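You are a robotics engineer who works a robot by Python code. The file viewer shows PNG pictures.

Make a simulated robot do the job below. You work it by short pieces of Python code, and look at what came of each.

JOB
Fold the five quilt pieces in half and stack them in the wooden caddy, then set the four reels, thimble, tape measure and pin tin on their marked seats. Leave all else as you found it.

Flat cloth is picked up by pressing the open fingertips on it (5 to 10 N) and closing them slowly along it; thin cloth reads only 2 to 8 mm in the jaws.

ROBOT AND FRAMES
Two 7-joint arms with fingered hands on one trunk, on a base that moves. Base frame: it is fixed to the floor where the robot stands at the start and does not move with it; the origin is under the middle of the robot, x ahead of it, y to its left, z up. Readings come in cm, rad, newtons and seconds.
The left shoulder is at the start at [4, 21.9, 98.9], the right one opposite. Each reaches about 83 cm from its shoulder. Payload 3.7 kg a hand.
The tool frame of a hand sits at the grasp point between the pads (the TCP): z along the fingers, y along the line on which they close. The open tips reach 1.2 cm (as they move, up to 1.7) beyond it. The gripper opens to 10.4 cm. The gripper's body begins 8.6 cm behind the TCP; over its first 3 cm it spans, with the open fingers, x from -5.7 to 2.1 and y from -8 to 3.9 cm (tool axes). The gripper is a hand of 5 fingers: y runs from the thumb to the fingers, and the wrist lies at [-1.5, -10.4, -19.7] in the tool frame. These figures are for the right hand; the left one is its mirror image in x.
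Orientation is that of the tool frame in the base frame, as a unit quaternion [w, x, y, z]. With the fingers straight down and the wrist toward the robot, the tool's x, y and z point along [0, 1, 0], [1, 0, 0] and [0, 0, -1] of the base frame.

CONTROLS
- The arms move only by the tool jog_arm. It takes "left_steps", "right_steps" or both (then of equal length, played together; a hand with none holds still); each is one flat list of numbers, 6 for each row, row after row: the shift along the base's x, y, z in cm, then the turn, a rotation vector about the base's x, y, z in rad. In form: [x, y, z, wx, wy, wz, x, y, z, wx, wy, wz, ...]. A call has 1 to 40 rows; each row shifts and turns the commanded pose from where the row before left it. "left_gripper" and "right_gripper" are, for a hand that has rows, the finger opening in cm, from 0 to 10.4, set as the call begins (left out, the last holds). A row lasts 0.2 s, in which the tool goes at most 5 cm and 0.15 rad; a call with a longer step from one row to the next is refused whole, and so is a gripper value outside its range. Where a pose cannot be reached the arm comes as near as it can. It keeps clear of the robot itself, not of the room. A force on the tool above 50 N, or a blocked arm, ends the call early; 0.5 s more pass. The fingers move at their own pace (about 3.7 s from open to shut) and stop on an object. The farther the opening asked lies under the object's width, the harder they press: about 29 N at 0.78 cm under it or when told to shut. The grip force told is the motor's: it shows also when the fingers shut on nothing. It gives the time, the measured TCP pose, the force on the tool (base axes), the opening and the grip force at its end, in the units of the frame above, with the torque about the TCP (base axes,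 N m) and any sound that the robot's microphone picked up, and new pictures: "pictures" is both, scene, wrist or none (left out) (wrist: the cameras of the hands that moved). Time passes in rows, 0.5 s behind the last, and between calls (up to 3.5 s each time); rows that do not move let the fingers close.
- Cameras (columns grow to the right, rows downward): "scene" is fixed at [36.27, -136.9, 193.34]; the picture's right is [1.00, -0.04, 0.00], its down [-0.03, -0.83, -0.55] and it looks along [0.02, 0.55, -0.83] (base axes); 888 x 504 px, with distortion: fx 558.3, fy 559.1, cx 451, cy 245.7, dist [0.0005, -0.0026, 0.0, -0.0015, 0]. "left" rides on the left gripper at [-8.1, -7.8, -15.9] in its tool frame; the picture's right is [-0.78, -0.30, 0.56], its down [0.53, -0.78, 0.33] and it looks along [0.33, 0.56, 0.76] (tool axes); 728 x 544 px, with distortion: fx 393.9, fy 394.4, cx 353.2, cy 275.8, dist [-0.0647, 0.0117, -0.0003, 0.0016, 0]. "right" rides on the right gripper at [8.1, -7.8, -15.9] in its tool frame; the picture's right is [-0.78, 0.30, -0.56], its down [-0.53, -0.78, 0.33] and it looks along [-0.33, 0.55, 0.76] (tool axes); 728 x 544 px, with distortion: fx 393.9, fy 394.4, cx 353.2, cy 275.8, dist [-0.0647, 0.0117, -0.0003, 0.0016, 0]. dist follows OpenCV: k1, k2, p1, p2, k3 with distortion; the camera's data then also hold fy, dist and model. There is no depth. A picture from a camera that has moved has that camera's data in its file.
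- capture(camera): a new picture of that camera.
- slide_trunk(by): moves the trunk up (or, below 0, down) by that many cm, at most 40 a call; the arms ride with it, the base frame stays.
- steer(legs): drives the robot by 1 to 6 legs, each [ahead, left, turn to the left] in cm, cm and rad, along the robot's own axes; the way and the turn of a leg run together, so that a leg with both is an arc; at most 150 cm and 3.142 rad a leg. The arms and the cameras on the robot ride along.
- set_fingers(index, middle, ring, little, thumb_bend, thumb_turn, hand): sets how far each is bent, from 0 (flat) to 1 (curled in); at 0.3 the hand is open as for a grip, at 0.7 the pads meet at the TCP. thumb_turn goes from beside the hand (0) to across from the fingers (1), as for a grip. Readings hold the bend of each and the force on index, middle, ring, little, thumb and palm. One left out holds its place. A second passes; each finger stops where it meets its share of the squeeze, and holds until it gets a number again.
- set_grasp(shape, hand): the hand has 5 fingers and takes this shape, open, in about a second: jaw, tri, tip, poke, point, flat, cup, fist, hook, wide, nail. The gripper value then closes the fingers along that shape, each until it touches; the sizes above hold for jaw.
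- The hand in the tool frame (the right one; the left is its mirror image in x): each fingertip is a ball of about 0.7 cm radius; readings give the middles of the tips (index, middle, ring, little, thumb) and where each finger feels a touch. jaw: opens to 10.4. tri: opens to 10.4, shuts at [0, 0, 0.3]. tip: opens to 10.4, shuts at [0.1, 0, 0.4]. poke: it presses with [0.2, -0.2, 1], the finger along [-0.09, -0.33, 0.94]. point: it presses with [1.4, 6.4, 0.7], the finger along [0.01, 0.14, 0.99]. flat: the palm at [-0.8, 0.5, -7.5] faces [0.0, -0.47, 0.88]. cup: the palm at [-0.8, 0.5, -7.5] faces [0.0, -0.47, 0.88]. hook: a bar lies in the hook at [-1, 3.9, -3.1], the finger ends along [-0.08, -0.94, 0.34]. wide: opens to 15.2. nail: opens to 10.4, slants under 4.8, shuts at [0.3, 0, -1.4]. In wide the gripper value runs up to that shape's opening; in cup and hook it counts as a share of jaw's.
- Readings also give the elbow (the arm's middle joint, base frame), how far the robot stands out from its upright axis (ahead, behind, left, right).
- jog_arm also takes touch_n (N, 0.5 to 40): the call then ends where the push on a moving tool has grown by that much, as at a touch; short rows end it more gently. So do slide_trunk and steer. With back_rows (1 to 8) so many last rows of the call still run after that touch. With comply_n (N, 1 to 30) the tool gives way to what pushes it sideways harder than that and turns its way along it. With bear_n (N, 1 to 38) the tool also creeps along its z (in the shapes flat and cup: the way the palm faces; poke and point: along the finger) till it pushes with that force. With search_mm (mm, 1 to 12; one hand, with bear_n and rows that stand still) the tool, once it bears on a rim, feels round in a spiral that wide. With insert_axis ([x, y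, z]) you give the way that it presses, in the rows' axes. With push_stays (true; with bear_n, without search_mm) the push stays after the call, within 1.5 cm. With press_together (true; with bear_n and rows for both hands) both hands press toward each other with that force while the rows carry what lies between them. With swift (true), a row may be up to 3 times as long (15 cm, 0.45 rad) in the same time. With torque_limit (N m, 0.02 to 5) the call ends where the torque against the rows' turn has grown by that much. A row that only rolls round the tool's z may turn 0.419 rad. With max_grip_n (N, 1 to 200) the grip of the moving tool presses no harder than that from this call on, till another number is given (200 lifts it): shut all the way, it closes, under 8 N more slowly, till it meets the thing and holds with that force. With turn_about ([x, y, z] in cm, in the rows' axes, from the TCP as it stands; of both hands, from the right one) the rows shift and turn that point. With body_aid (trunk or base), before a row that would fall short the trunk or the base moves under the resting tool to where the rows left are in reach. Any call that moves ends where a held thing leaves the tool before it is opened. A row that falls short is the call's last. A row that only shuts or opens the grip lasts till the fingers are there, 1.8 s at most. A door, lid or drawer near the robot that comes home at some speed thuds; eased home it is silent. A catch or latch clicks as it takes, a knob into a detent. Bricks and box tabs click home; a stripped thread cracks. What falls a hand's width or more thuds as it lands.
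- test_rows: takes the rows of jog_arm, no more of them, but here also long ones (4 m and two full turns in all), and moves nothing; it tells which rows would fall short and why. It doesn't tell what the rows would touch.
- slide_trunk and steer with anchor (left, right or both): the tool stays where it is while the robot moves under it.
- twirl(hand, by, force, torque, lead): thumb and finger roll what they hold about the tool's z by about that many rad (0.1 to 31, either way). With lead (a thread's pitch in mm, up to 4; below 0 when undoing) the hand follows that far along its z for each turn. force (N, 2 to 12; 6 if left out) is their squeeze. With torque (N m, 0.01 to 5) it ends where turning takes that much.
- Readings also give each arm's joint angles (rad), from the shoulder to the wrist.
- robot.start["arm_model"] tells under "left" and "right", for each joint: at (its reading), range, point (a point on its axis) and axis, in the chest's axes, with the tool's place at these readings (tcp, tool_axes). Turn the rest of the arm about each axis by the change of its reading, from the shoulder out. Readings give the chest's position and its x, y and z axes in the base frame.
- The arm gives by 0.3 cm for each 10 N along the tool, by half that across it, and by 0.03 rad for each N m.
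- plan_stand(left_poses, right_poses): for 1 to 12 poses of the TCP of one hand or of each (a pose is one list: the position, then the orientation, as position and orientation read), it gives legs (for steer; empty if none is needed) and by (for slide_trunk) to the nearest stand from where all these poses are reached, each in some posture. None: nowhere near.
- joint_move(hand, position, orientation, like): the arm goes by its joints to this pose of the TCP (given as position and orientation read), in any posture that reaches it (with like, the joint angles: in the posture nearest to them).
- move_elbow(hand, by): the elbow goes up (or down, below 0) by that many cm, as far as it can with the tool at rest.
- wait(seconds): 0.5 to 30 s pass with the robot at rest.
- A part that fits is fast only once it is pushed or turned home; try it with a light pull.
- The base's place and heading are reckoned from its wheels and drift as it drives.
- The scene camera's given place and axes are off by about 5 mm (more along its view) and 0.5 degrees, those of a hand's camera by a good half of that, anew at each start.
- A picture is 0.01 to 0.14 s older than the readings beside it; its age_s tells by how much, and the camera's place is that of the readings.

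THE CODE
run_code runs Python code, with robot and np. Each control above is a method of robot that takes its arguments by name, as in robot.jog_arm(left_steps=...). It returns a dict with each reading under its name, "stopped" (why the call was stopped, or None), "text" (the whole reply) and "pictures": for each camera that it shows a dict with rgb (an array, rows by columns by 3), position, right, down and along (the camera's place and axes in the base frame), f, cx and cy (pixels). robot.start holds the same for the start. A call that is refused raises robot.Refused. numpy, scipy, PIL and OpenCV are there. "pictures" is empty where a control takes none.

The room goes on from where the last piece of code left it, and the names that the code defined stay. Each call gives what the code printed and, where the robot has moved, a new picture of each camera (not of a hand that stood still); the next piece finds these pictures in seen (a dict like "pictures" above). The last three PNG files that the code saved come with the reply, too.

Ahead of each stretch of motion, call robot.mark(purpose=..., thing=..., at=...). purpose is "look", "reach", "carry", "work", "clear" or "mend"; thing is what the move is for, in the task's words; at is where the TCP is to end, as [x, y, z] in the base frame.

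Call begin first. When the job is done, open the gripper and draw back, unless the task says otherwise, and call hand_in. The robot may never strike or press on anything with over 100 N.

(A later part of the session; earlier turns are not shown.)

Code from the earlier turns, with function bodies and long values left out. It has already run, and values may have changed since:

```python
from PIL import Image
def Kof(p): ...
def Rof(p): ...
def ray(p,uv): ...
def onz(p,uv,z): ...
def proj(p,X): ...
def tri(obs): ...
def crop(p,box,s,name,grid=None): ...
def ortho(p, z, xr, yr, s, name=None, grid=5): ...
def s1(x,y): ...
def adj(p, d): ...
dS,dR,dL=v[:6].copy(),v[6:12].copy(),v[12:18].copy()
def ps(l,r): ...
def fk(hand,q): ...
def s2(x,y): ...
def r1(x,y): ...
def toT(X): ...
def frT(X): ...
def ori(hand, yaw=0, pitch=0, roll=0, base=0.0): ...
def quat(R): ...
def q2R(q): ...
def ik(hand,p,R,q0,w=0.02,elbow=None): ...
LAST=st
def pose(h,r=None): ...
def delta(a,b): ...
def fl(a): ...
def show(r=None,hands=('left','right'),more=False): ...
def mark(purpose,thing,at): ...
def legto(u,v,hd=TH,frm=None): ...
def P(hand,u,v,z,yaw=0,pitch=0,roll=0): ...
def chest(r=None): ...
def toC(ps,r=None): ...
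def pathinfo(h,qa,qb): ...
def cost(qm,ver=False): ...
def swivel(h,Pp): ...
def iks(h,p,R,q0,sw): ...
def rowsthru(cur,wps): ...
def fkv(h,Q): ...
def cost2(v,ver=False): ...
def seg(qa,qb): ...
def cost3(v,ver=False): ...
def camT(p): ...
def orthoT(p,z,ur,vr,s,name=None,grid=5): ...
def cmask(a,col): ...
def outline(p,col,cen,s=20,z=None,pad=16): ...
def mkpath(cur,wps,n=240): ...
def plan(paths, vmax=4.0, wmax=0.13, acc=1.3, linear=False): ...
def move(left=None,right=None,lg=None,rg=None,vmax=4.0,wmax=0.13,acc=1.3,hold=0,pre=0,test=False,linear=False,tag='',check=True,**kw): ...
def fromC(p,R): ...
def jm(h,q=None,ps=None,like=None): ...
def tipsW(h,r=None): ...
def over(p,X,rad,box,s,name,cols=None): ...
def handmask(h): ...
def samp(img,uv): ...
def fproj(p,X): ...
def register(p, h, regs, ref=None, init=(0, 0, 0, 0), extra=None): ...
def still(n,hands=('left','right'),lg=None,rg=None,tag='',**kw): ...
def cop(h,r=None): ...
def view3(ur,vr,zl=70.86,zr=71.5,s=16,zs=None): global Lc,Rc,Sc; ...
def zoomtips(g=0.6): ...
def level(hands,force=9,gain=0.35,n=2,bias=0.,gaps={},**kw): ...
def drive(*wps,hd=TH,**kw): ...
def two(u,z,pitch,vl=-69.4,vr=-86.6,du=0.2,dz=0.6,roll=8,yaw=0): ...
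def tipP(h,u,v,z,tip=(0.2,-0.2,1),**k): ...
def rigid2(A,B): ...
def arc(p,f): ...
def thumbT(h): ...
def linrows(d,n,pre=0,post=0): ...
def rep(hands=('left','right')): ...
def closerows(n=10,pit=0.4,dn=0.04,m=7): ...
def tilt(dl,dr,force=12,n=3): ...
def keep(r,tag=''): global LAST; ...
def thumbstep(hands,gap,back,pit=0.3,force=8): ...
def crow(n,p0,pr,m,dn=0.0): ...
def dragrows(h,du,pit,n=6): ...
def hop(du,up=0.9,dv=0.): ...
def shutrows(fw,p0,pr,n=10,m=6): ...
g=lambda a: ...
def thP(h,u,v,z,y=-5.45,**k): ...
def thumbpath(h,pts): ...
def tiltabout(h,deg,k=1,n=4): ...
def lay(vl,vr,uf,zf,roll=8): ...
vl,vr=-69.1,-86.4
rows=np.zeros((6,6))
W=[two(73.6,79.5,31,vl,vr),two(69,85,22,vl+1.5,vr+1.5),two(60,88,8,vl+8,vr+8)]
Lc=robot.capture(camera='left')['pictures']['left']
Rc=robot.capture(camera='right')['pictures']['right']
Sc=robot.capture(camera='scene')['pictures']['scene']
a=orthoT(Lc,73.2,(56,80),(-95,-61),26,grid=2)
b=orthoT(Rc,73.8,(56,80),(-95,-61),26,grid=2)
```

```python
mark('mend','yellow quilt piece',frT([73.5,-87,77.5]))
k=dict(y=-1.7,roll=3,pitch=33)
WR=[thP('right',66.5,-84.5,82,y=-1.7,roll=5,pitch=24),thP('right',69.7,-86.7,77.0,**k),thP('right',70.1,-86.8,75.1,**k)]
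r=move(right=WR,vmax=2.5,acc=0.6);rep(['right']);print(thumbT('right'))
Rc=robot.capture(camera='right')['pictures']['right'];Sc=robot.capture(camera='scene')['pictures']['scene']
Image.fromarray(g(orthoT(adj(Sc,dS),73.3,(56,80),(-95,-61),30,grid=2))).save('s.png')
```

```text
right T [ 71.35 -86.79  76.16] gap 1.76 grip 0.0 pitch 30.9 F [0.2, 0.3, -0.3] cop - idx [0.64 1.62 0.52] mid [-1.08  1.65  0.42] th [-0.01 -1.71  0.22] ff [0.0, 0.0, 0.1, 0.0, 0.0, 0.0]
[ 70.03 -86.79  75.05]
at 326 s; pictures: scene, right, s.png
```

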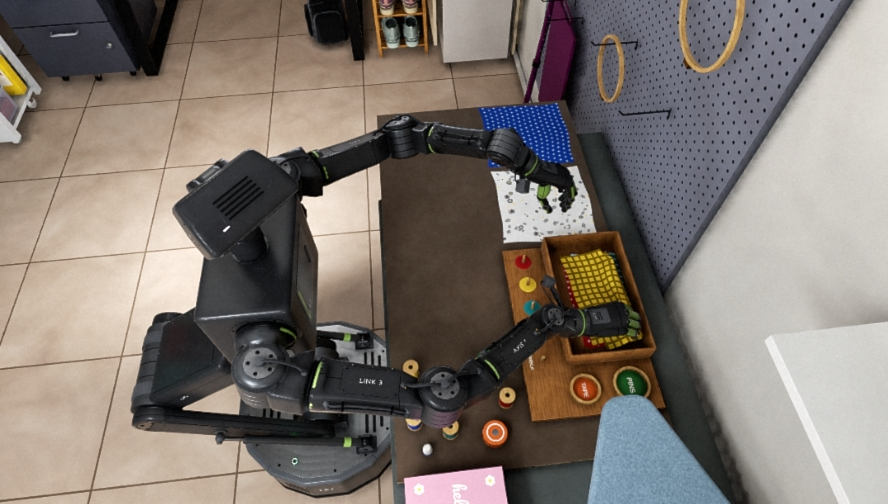

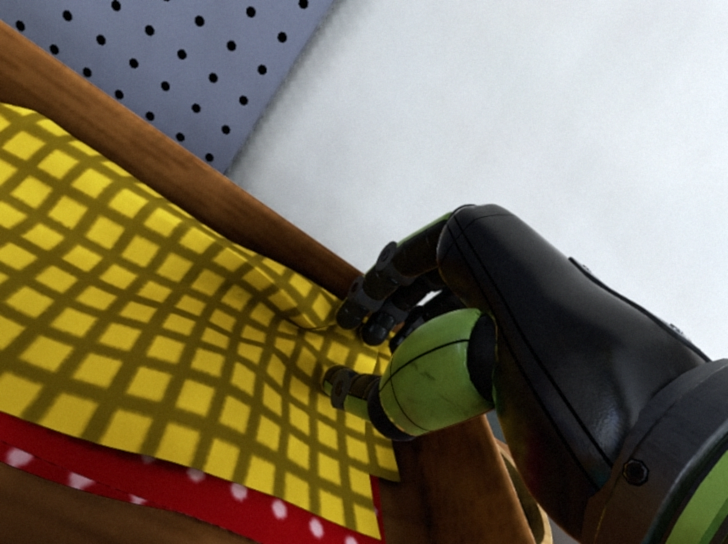

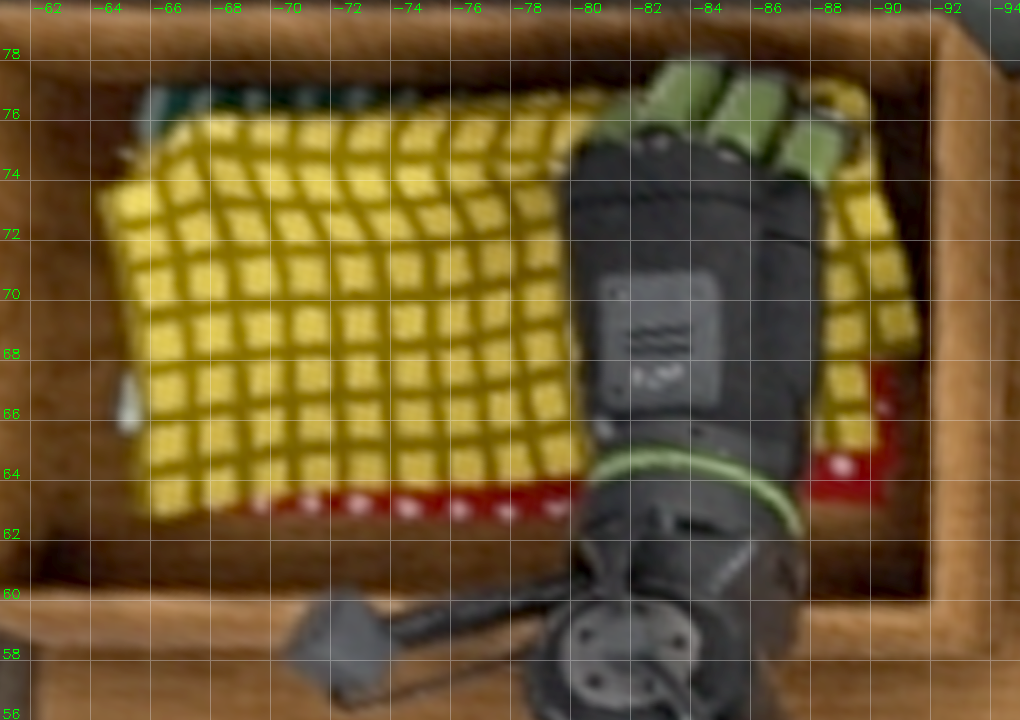

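```python
rows=np.zeros((7,6));rows[:6,:3]=frT([2.5/6,-0.08,0]);rows[:6,2]=[-0.15,0,0.1,0.15,0.2,0.2]
r=keep(robot.jog_arm(right_steps=fl(rows)));rep(['right']);print(thumbT('right'))
Rc=robot.capture(camera='right')['pictures']['right'];Sc=robot.capture(camera='scene')['pictures']['scene']
Image.fromarray(g(orthoT(adj(Sc,dS),73.3,(56,80),(-95,-61),30,grid=2))).save('s.png')
```

```text
right T [ 73.83 -87.32  76.59] gap 1.76 grip 0.1 pitch 30.7 F [0.3, 0.4, -0.2] cop - idx [0.64 1.62 0.52] mid [-1.08  1.65  0.42] th [-0.01 -1.71  0.22] ff [0.0, 0.0, 0.0, 0.0, 0.0, 0.0]
[ 72.51 -87.32  75.49]
at 328 s; pictures: scene, right, s.png
```

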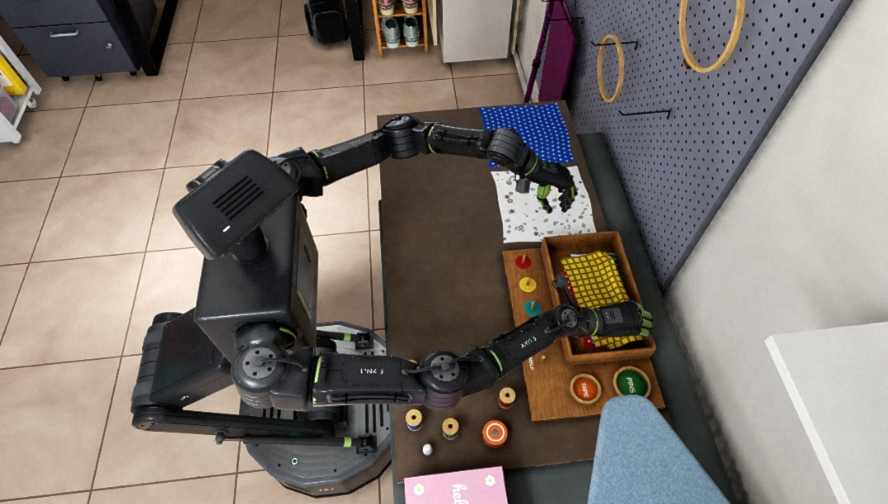

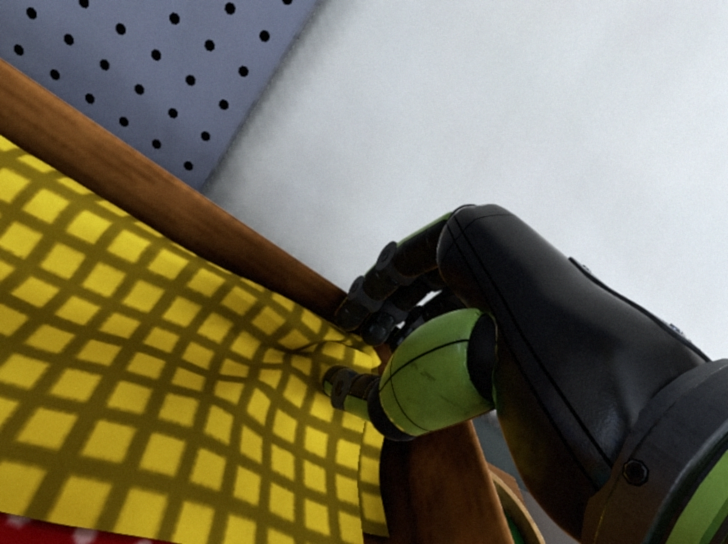

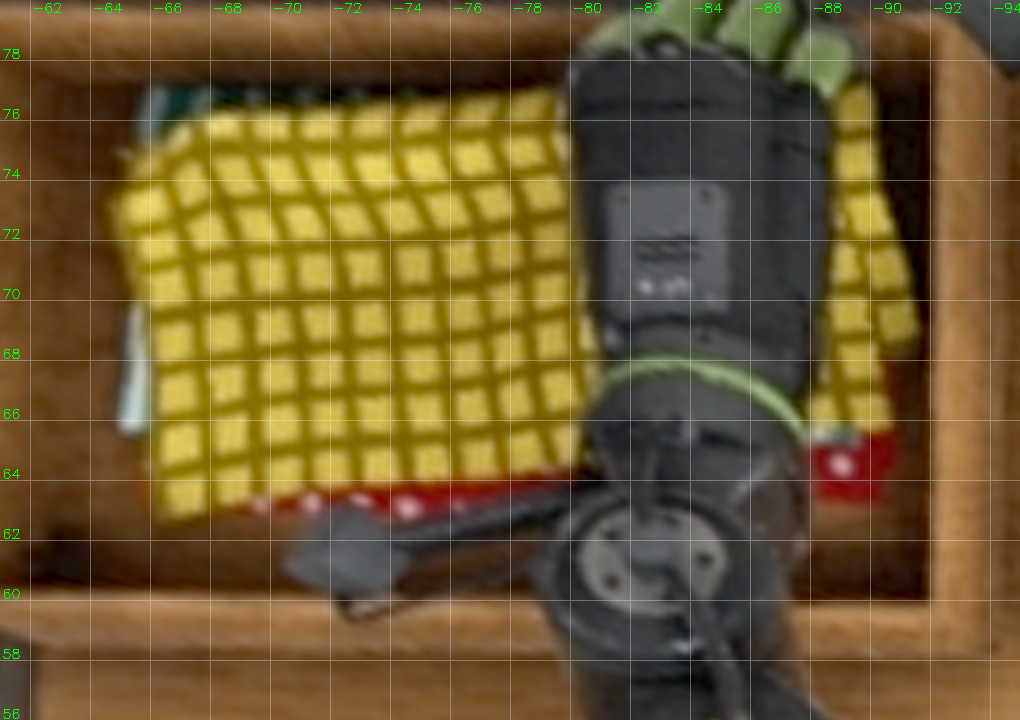

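```python
k=dict(y=-1.7,roll=3,pitch=31)
WR=[thP('right',72.2,-87.3,76.6,**k),thP('right',70.4,-87.0,76.2,**k),thP('right',70.0,-86.9,74.65,**k),thP('right',71.3,-87.2,74.65,**k),thP('right',72.6,-87.5,75.0,**k)]
r=move(right=WR,vmax=0.8,acc=0.5,linear=True,hold=1);rep(['right']);print(thumbT('right'))
Rc=robot.capture(camera='right')['pictures']['right'];Sc=robot.capture(camera='scene')['pictures']['scene']
Image.fromarray(g(orthoT(adj(Sc,dS),73.3,(56,80),(-95,-61),30,grid=2))).save('s.png')
```

```text
right T [ 73.86 -87.49  76.26] gap 1.76 grip 0.0 pitch 29.7 F [-3.8, -0.4, 1.4] cop - idx [0.64 1.62 0.52] mid [-1.16  1.39  0.28] th [-0.01 -1.71  0.22] ff [0.0, 4.1, 0.1, 0.1, 0.0, 0.1]
[ 72.51 -87.49  75.18]
at 331 s; pictures: scene, right, s.png
```

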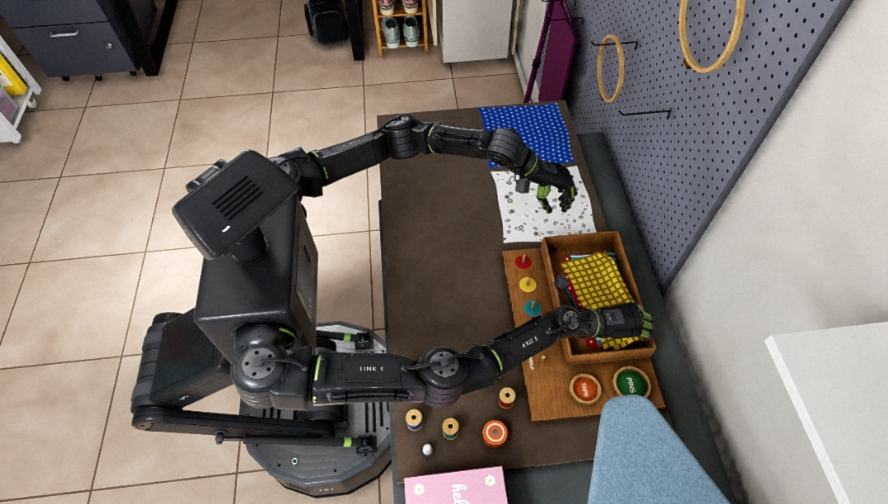

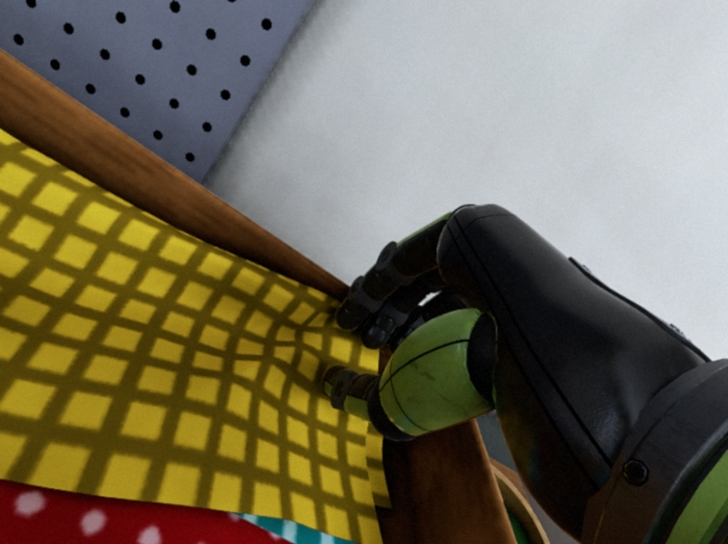

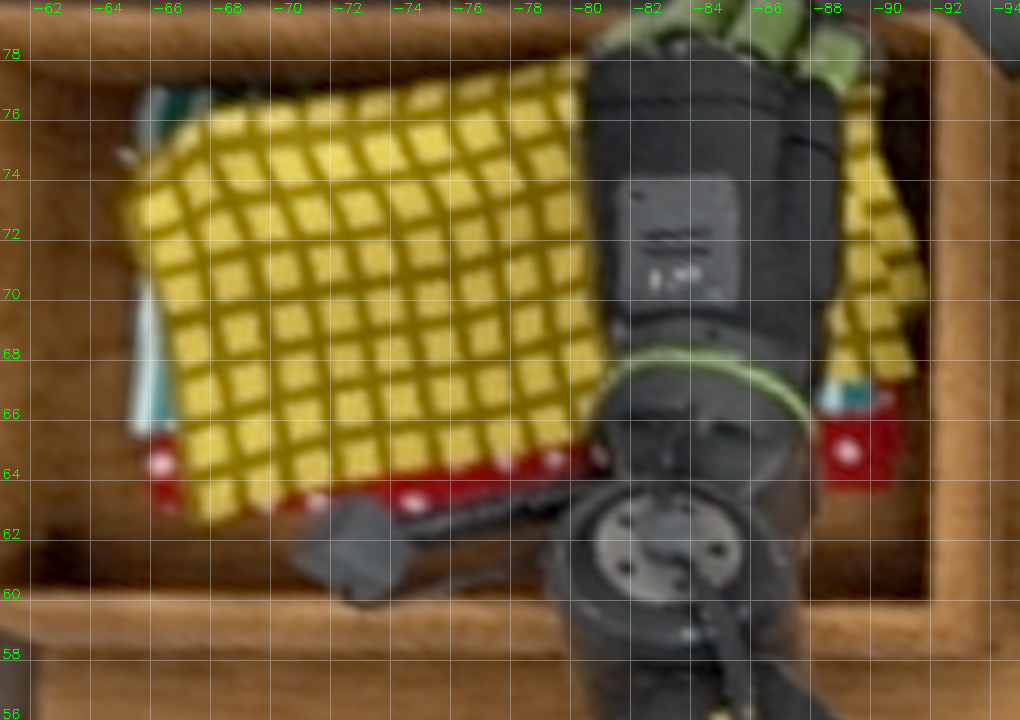

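```python
k=dict(y=-1.7,roll=3,pitch=30)
r=move(right=[thP('right',72.3,-87.5,76.4,**k),thP('right',70.6,-87.4,76.3,**k),thP('right',70.5,-87.4,75.0,**k)],vmax=1.0,acc=0.6,linear=True)
rows=np.zeros((8,6));rows[:,2]=-0.2
r=keep(robot.jog_arm(right_steps=fl(rows),touch_n=2.0));rep(['right']);print(thumbT('right'),r['stopped'])
Rc=robot.capture(camera='right')['pictures']['right'];Sc=robot.capture(camera='scene')['pictures']['scene']
Image.fromarray(g(orthoT(adj(Sc,dS),73.3,(56,80),(-95,-61),30,grid=2))).save('s.png')
```

```text
!! stopped in row 6 (right hand): the force on the tool changed by as much as was asked; the commanded pose now lies on the row's line, as far along as the tool got
right T [ 71.87 -87.42  75.31] gap 1.76 grip 0.1 pitch 28.5 F [0.3, 0.3, 1.6] cop [-0.95 -1.41] idx [0.64 1.62 0.52] mid [-1.06  1.65  0.38] th [-0.01 -1.65  0.37] ff [0.0, 0.0, 0.0, 0.0, 0.1, 0.0]
[ 70.62 -87.41  74.17] stopped in row 6 (right hand): the force on the tool changed by as much as was asked; the commanded pose now lies on the row's line, as far along as the tool got
at 334 s; pictures: scene, right, s.png
```

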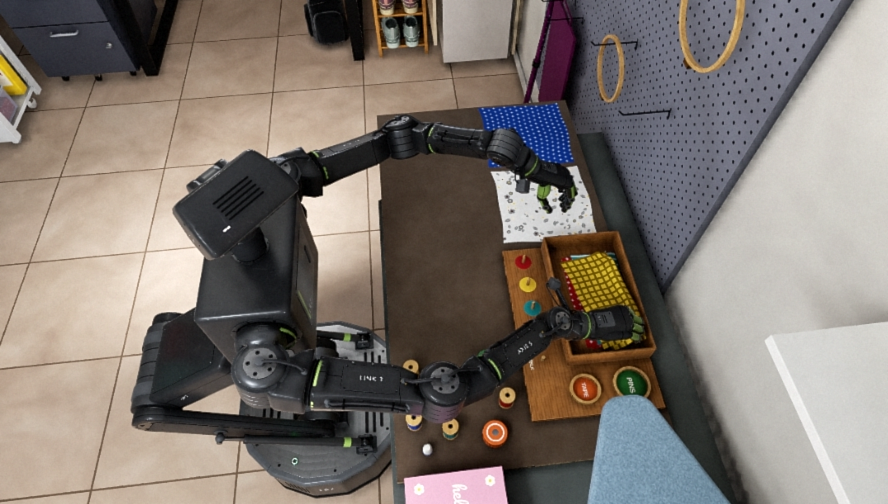

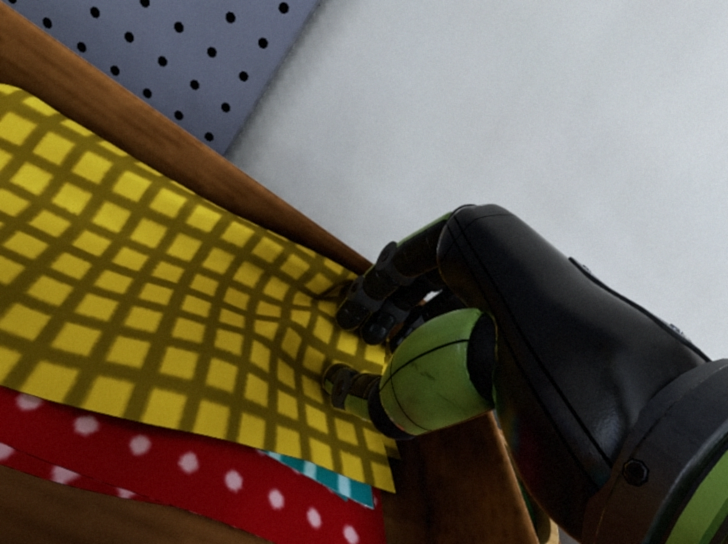

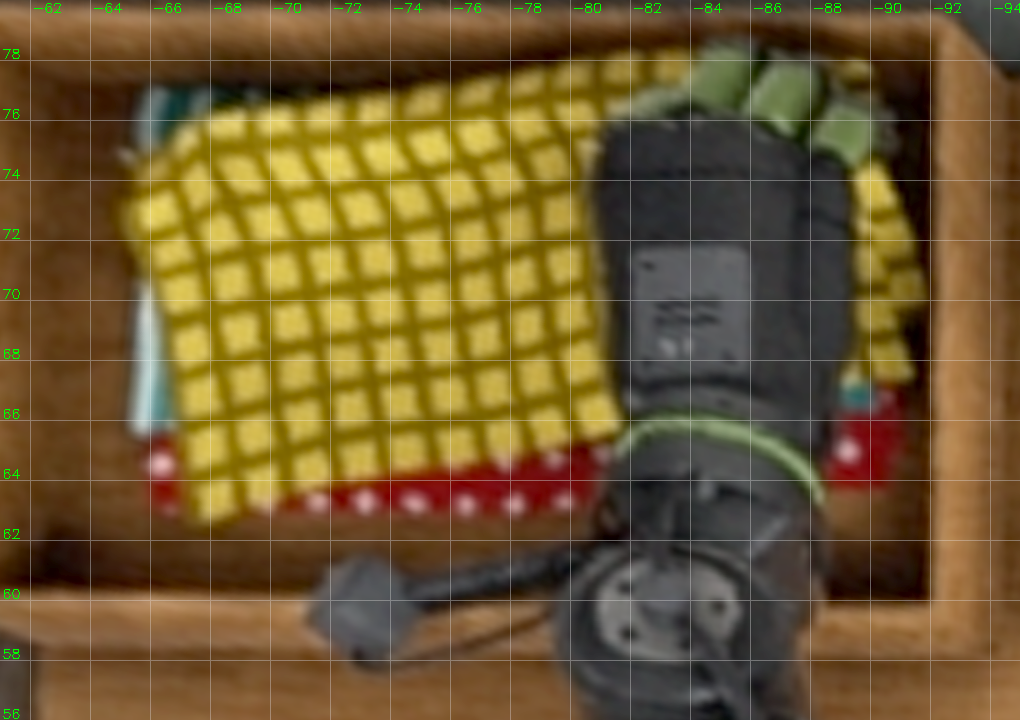

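```python
rows=np.zeros((8,6));rows[0,2]=-0.08;w=np.array([.6,1,1.2,1.2,1,.6]);w/=w.sum();rows[1:7,:3]=np.outer(w,frT([-2.6,0.7,0]))
r=keep(robot.jog_arm(right_steps=fl(rows)));rep(['right']);print(thumbT('right'))
mark('clear','yellow quilt piece',frT([60,-78.4,88]))
p=toT(pose('right')[0])
r=move(right=[P('right',p[0],p[1],p[2]+3,roll=3,pitch=27),P('right',66,-84,84,roll=6,pitch=17),P('right',59.8,-78.4,88.6,roll=8,pitch=8)],vmax=3,acc=0.7,hold=1)
Lc=robot.capture(camera='left')['pictures']['left'];Rc=robot.capture(camera='right')['pictures']['right'];Sc=robot.capture(camera='scene')['pictures']['scene']
Image.fromarray(g(orthoT(adj(Sc,dS),73.3,(56,80),(-95,-61),30,grid=2))).save('s.png')
```

```text
right T [ 69.3  -86.75  75.33] gap 2.07 grip 7.2 pitch 28.6 F [1.2, -0.1, 2.6] cop [-1.4  -1.01] idx [0.64 1.62 0.52] mid [-1.06  1.65  0.38] th [ 0.07 -1.73  0.29] ff [0.0, 0.1, 0.0, 0.1, 0.0, 0.0]
[ 67.94 -86.67  74.22]
  !! stopped in row 3 (right hand): the held thing left the tool; the commanded pose is now the measured one
STOPPED stopped in row 3 (right hand): the held thing left the tool; the commanded pose is now the measured one
at 337 s; pictures: scene, right, s.png
```

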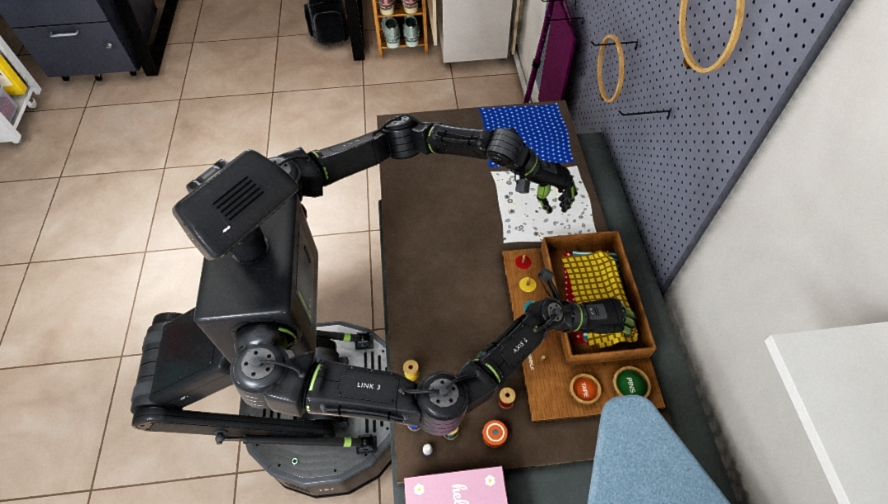

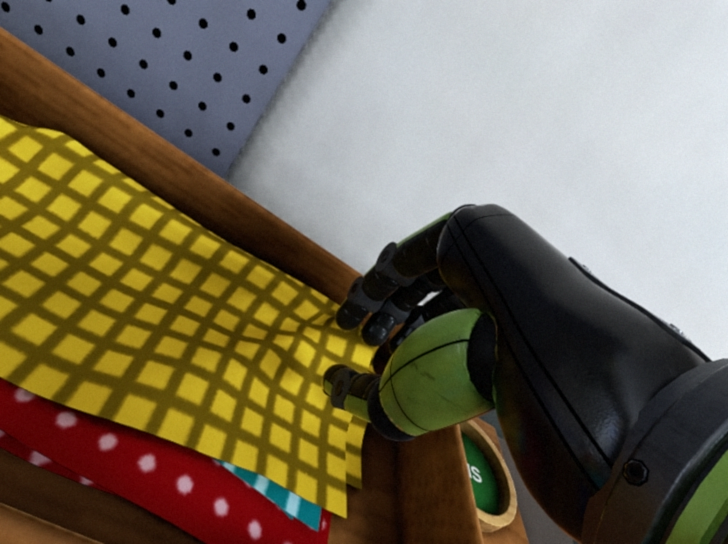

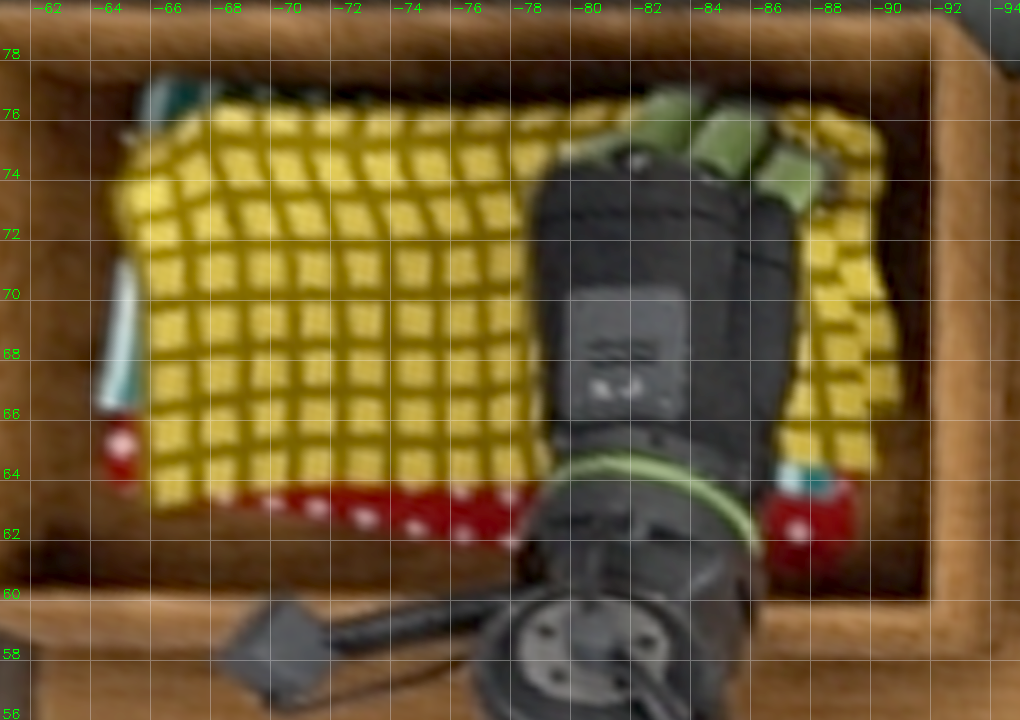

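```python
r=move([P('left',60.5,-62,87.5,roll=7,pitch=6),P('left',61.5,-63,86,roll=6,pitch=3)],[P('right',66,-84,84,roll=6,pitch=17),P('right',61.5,-81,86.6,roll=6,pitch=3)],lg=3.2,rg=3.2,vmax=3,acc=0.8)
Sc=robot.capture(camera='scene')['pictures']['scene']
print(LAST['robot x, y, heading'],toT(LAST['robot x, y, heading'][:2]+[0]))
mark('reach','white quilt piece',frT([62,-46,86]))
r=drive((-8.0,-55.5),hd=0.10);rep();print(LAST['robot x, y, heading'],toT(LAST['robot x, y, heading'][:2]+[0]),LAST['chest position'])
view3((45,80),(-66,-28))
Image.fromarray(g(orthoT(adj(Sc,dS),73.3,(56,80),(-95,-61),30,grid=2))).save('s.png')
```

```text
[-1.67, -76.79, 0.054] [ -7.19 -76.47   0.  ]
left T [ 59.8  -38.61  86.02] gap 3.0 grip 0.1 pitch 3.6 F [0.0, 0.4, -0.1] cop - idx [-0.61  2.32  0.43] mid [1.12 2.3  0.39] th [ 0.02 -2.38  0.3 ] ff [0.1, 0.0, 0.0, 0.0, 0.1, 0.0]
right T [ 60.75 -56.55  86.64] gap 3.16 grip 0.0 pitch 2.6 F [0.8, 0.2, 0.1] cop - idx [0.57 2.25 0.37] mid [-1.    2.36  0.47] th [ 0.03 -2.38  0.3 ] ff [0.0, 0.0, 0.0, 0.0, 0.0, 0.0]
[-3.98, -55.88, 0.108] [ -7.99 -55.45   0.  ] [-3.58, -56.02, 98.54]
at 342 s; pictures: scene, right, left, o1.png, s.png
```

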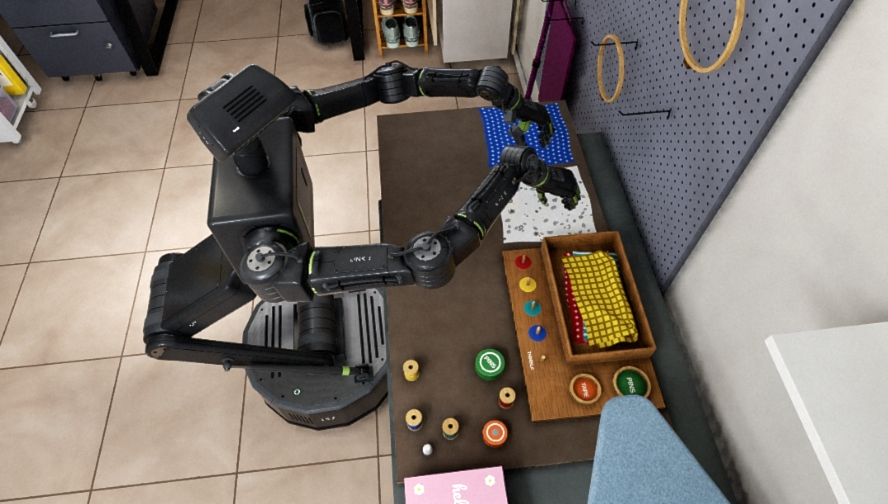

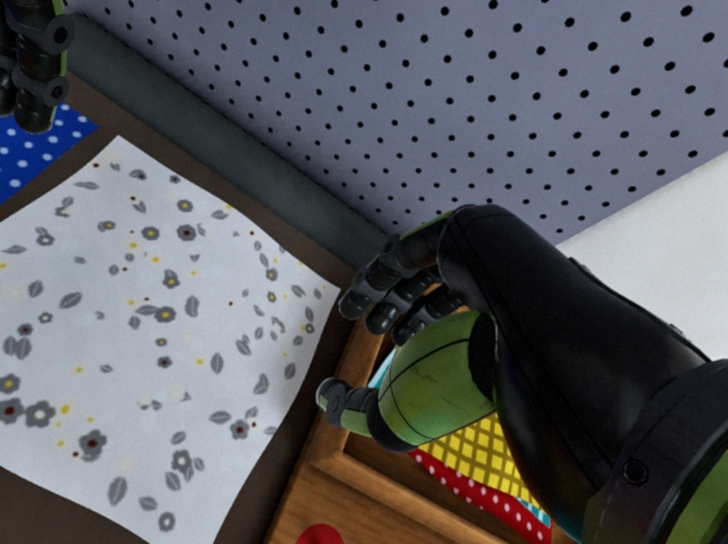

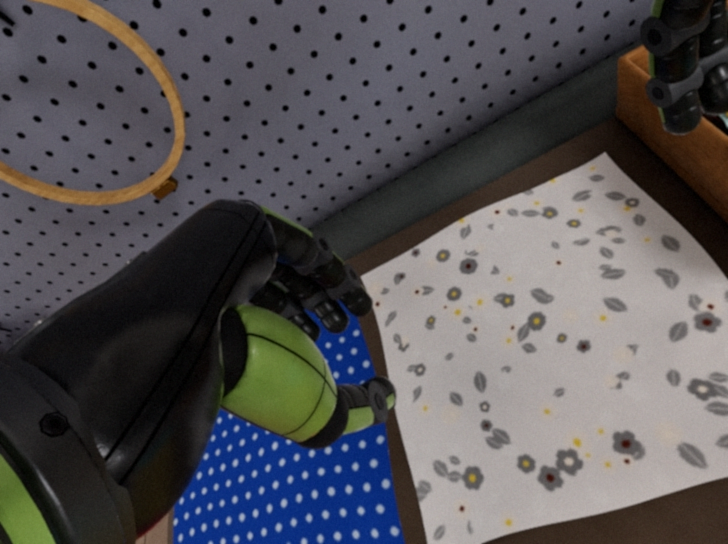

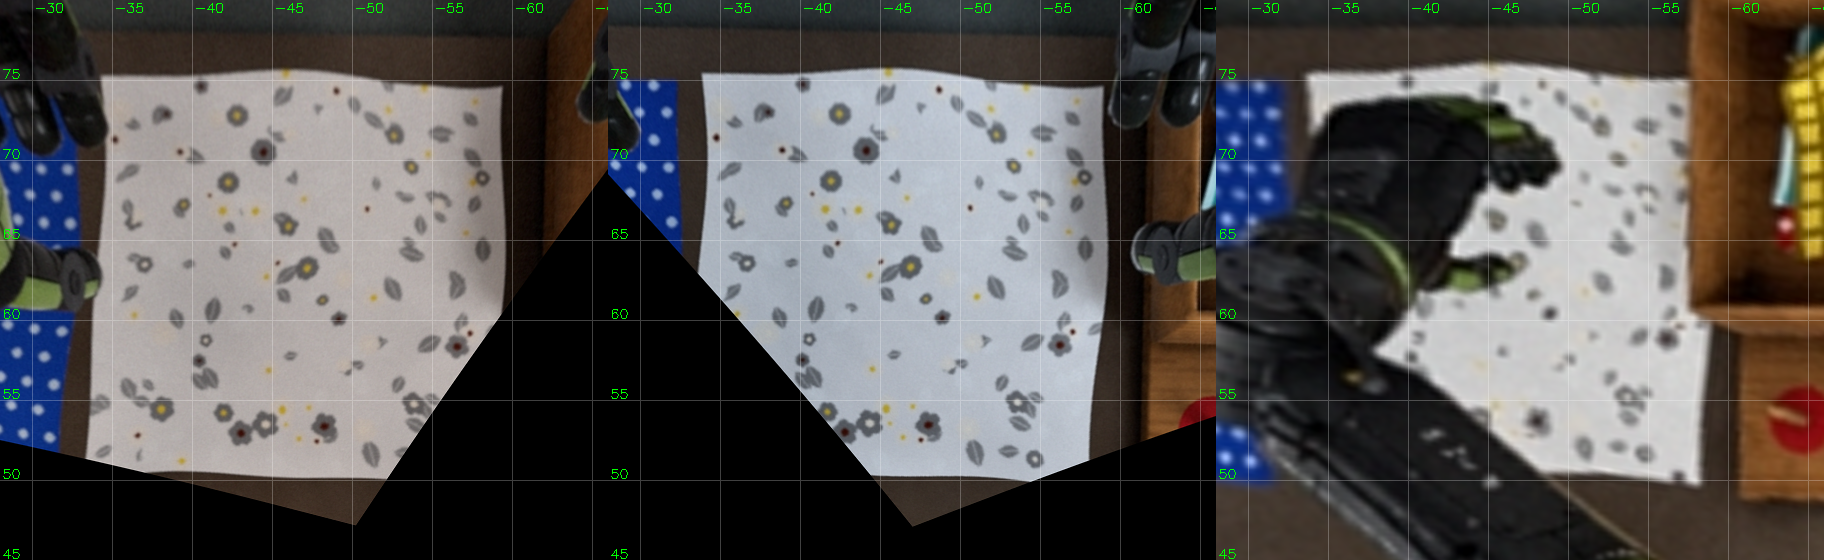

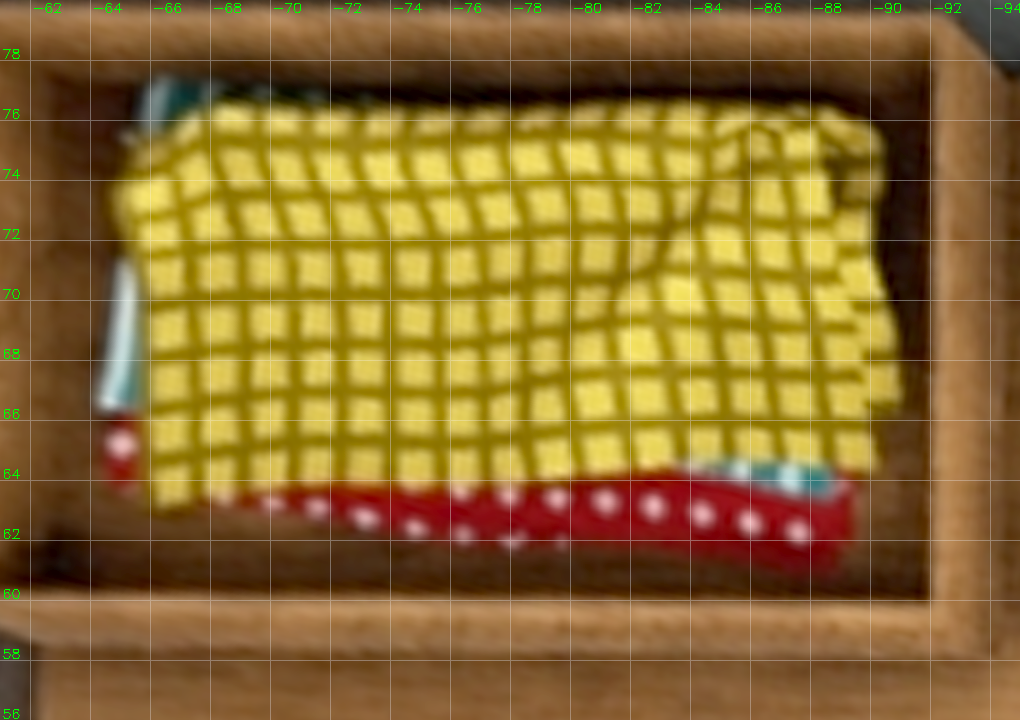

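```python
mark('reach','white quilt piece',frT([61.9,-46,72.6]))
r=move([P('left',61.9,-37.6,78,roll=6.5,pitch=0.8),P('left',62.2,-37.5,73.0,roll=6.5,pitch=0.6)],[P('right',61.5,-54.7,78.5,roll=6.5,pitch=0.8),P('right',61.6,-54.6,73.45,roll=6.5,pitch=0.6)],vmax=2.6,acc=0.6);rep()
r=still(5,bear_n=9);rep();print(LAST['chest position'],toT(LAST['left_elbow']),toT(LAST['right_elbow']))
view3((45,80),(-66,-28));zoomtips()
```

```text
left T [ 62.19 -37.56  73.01] gap 3.0 grip 0.1 pitch 0.9 F [0.0, 0.5, 0.1] cop - idx [-0.61  2.32  0.43] mid [1.12 2.3  0.39] th [ 0.02 -2.38  0.3 ] ff [0.1, 0.0, 0.1, 0.0, 0.1, 0.0]
right T [ 61.52 -54.62  73.5 ] gap 3.16 grip 0.0 pitch 0.9 F [0.2, 0.3, -0.4] cop - idx [0.57 2.25 0.37] mid [-1.    2.36  0.47] th [ 0.03 -2.38  0.3 ] ff [0.0, 0.0, 0.1, 0.0, 0.0, 0.0]
left T [ 62.19 -37.66  72.15] gap 3.2 grip 0.1 pitch 0.9 F [-0.6, 1.6, 9.4] cop [-0.9  -0.25] idx [-0.61  2.32  0.43] mid [1.08 2.3  0.32] th [ 0.02 -2.38  0.3 ] ff [0.1, 0.0, 0.0, 0.0, 0.1, 0.0]
right T [ 61.58 -54.54  72.71] gap 3.24 grip 0.0 pitch 0.7 F [0.1, -1.2, 9.5] cop [-1.69 -1.31] idx [0.57 2.25 0.37] mid [-1.15  2.33  0.3 ] th [ 0.03 -2.38  0.3 ] ff [0.0, 0.1, 0.0, 0.0, 0.0, 0.0]
[-3.8, -56.11, 98.52] [ 24.07 -23.48  89.49] [ 28.43 -76.95  95.3 ]
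at 346 s; pictures: scene, right, left, o1.png, t.png
```

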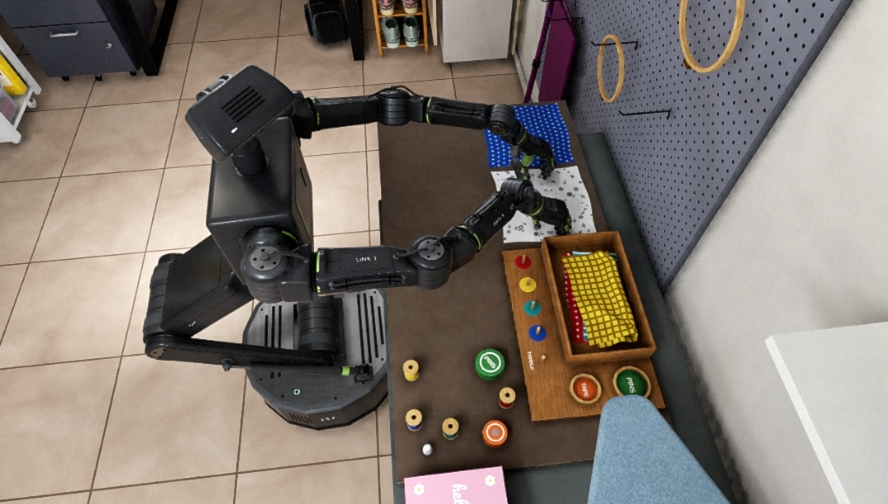

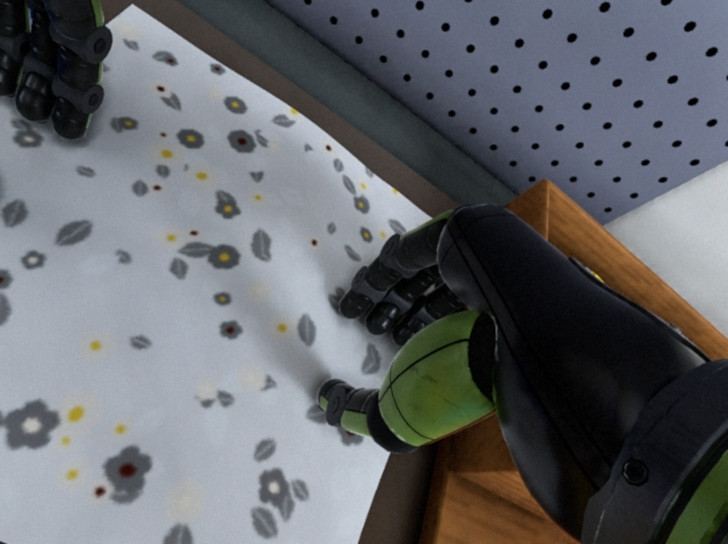

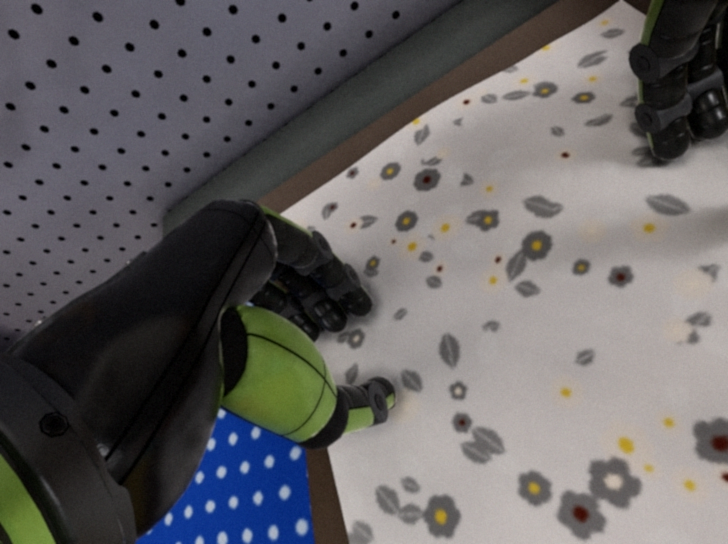

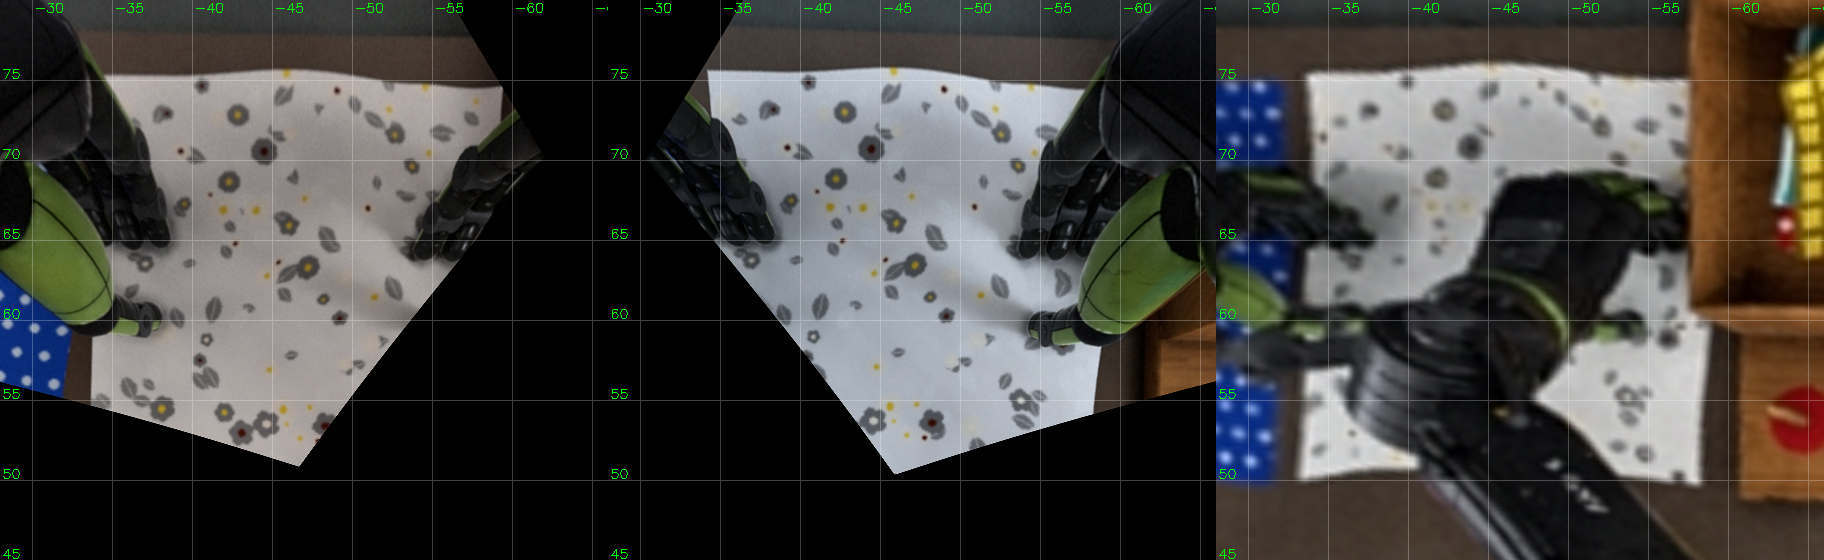

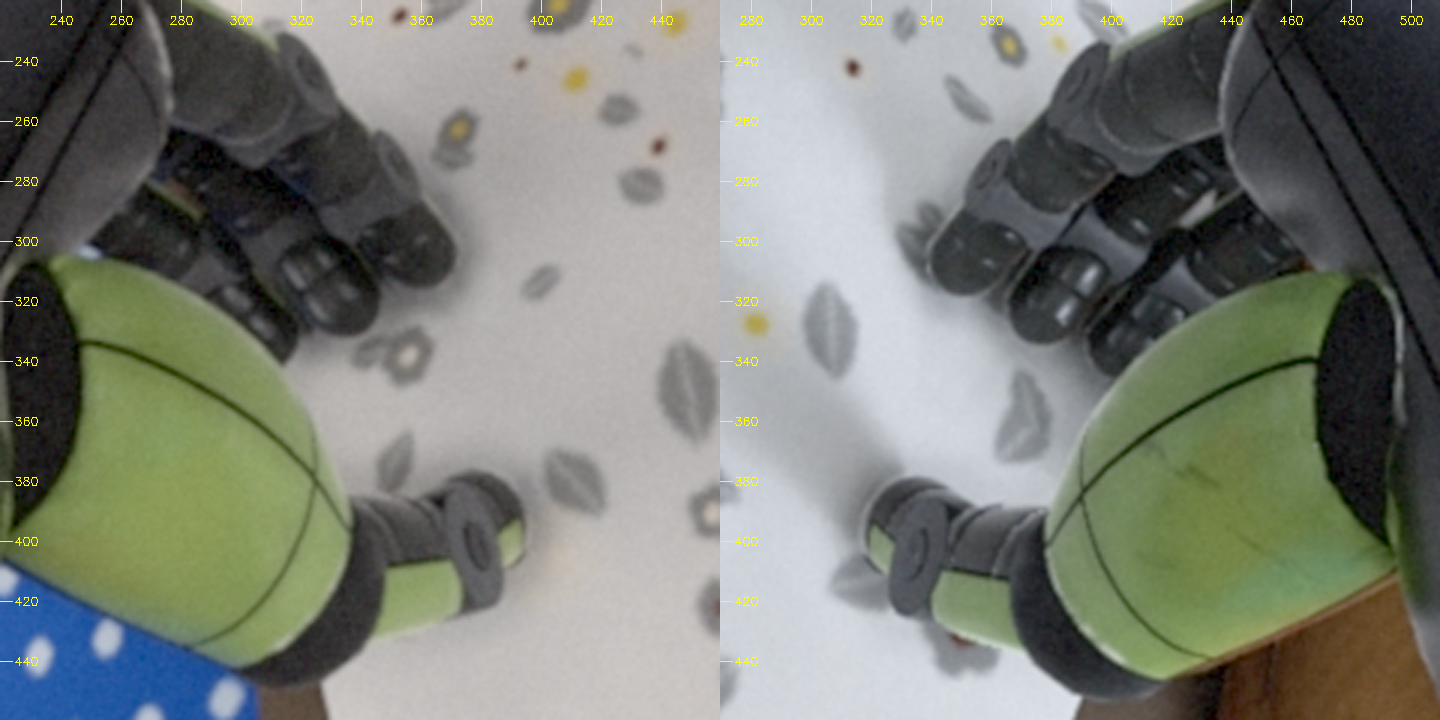

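```python
mark('work','white quilt piece',frT([62.5,-46,72.5]))
r=keep(robot.set_fingers(thumb_bend=0.70,hand='left'));rep(['left'])
r=keep(robot.set_fingers(thumb_bend=0.70,hand='right'));rep()
view3((45,80),(-66,-28));zoomtips(1.3);print(thumbT('left'),toT(tipsW('left')[1]),thumbT('right'),toT(tipsW('right')[1]))
```

```text
left T [ 62.16 -37.79  72.12] gap 1.64 grip 0.5 pitch 0.8 F [-2.8, 0.8, 8.8] cop [-0.1  -0.33] idx [-0.61  2.32  0.43] mid [1.08 2.12 0.32] th [-0.02 -0.8   0.27] ff [0.0, 1.3, 0.0, 0.0, 0.1, 0.0]
left T [ 62.18 -37.78  72.1 ] gap 1.68 grip 1.6 pitch 0.9 F [-2.0, 0.5, 8.1] cop [ 0.54 -0.11] idx [-0.61  2.32  0.43] mid [1.08 2.12 0.32] th [-0.02 -0.8   0.27] ff [0.1, 3.0, 0.0, 0.0, 0.0, 0.0]
right T [ 61.55 -54.43  72.76] gap 1.91 grip 0.1 pitch 0.8 F [-0.5, -0.7, 9.7] cop [-0.32 -1.03] idx [0.57 2.25 0.37] mid [-1.16  2.34  0.33] th [ 0.08 -1.09  0.42] ff [0.0, 0.1, 0.1, 0.0, 0.0, 0.1]
[ 61.39 -37.83  71.82] [ 64.31 -36.74  71.69] [ 60.47 -54.3   72.34] [ 63.9  -55.54  72.33]
at 349 s; pictures: scene, right, left, o1.png, t.png
```

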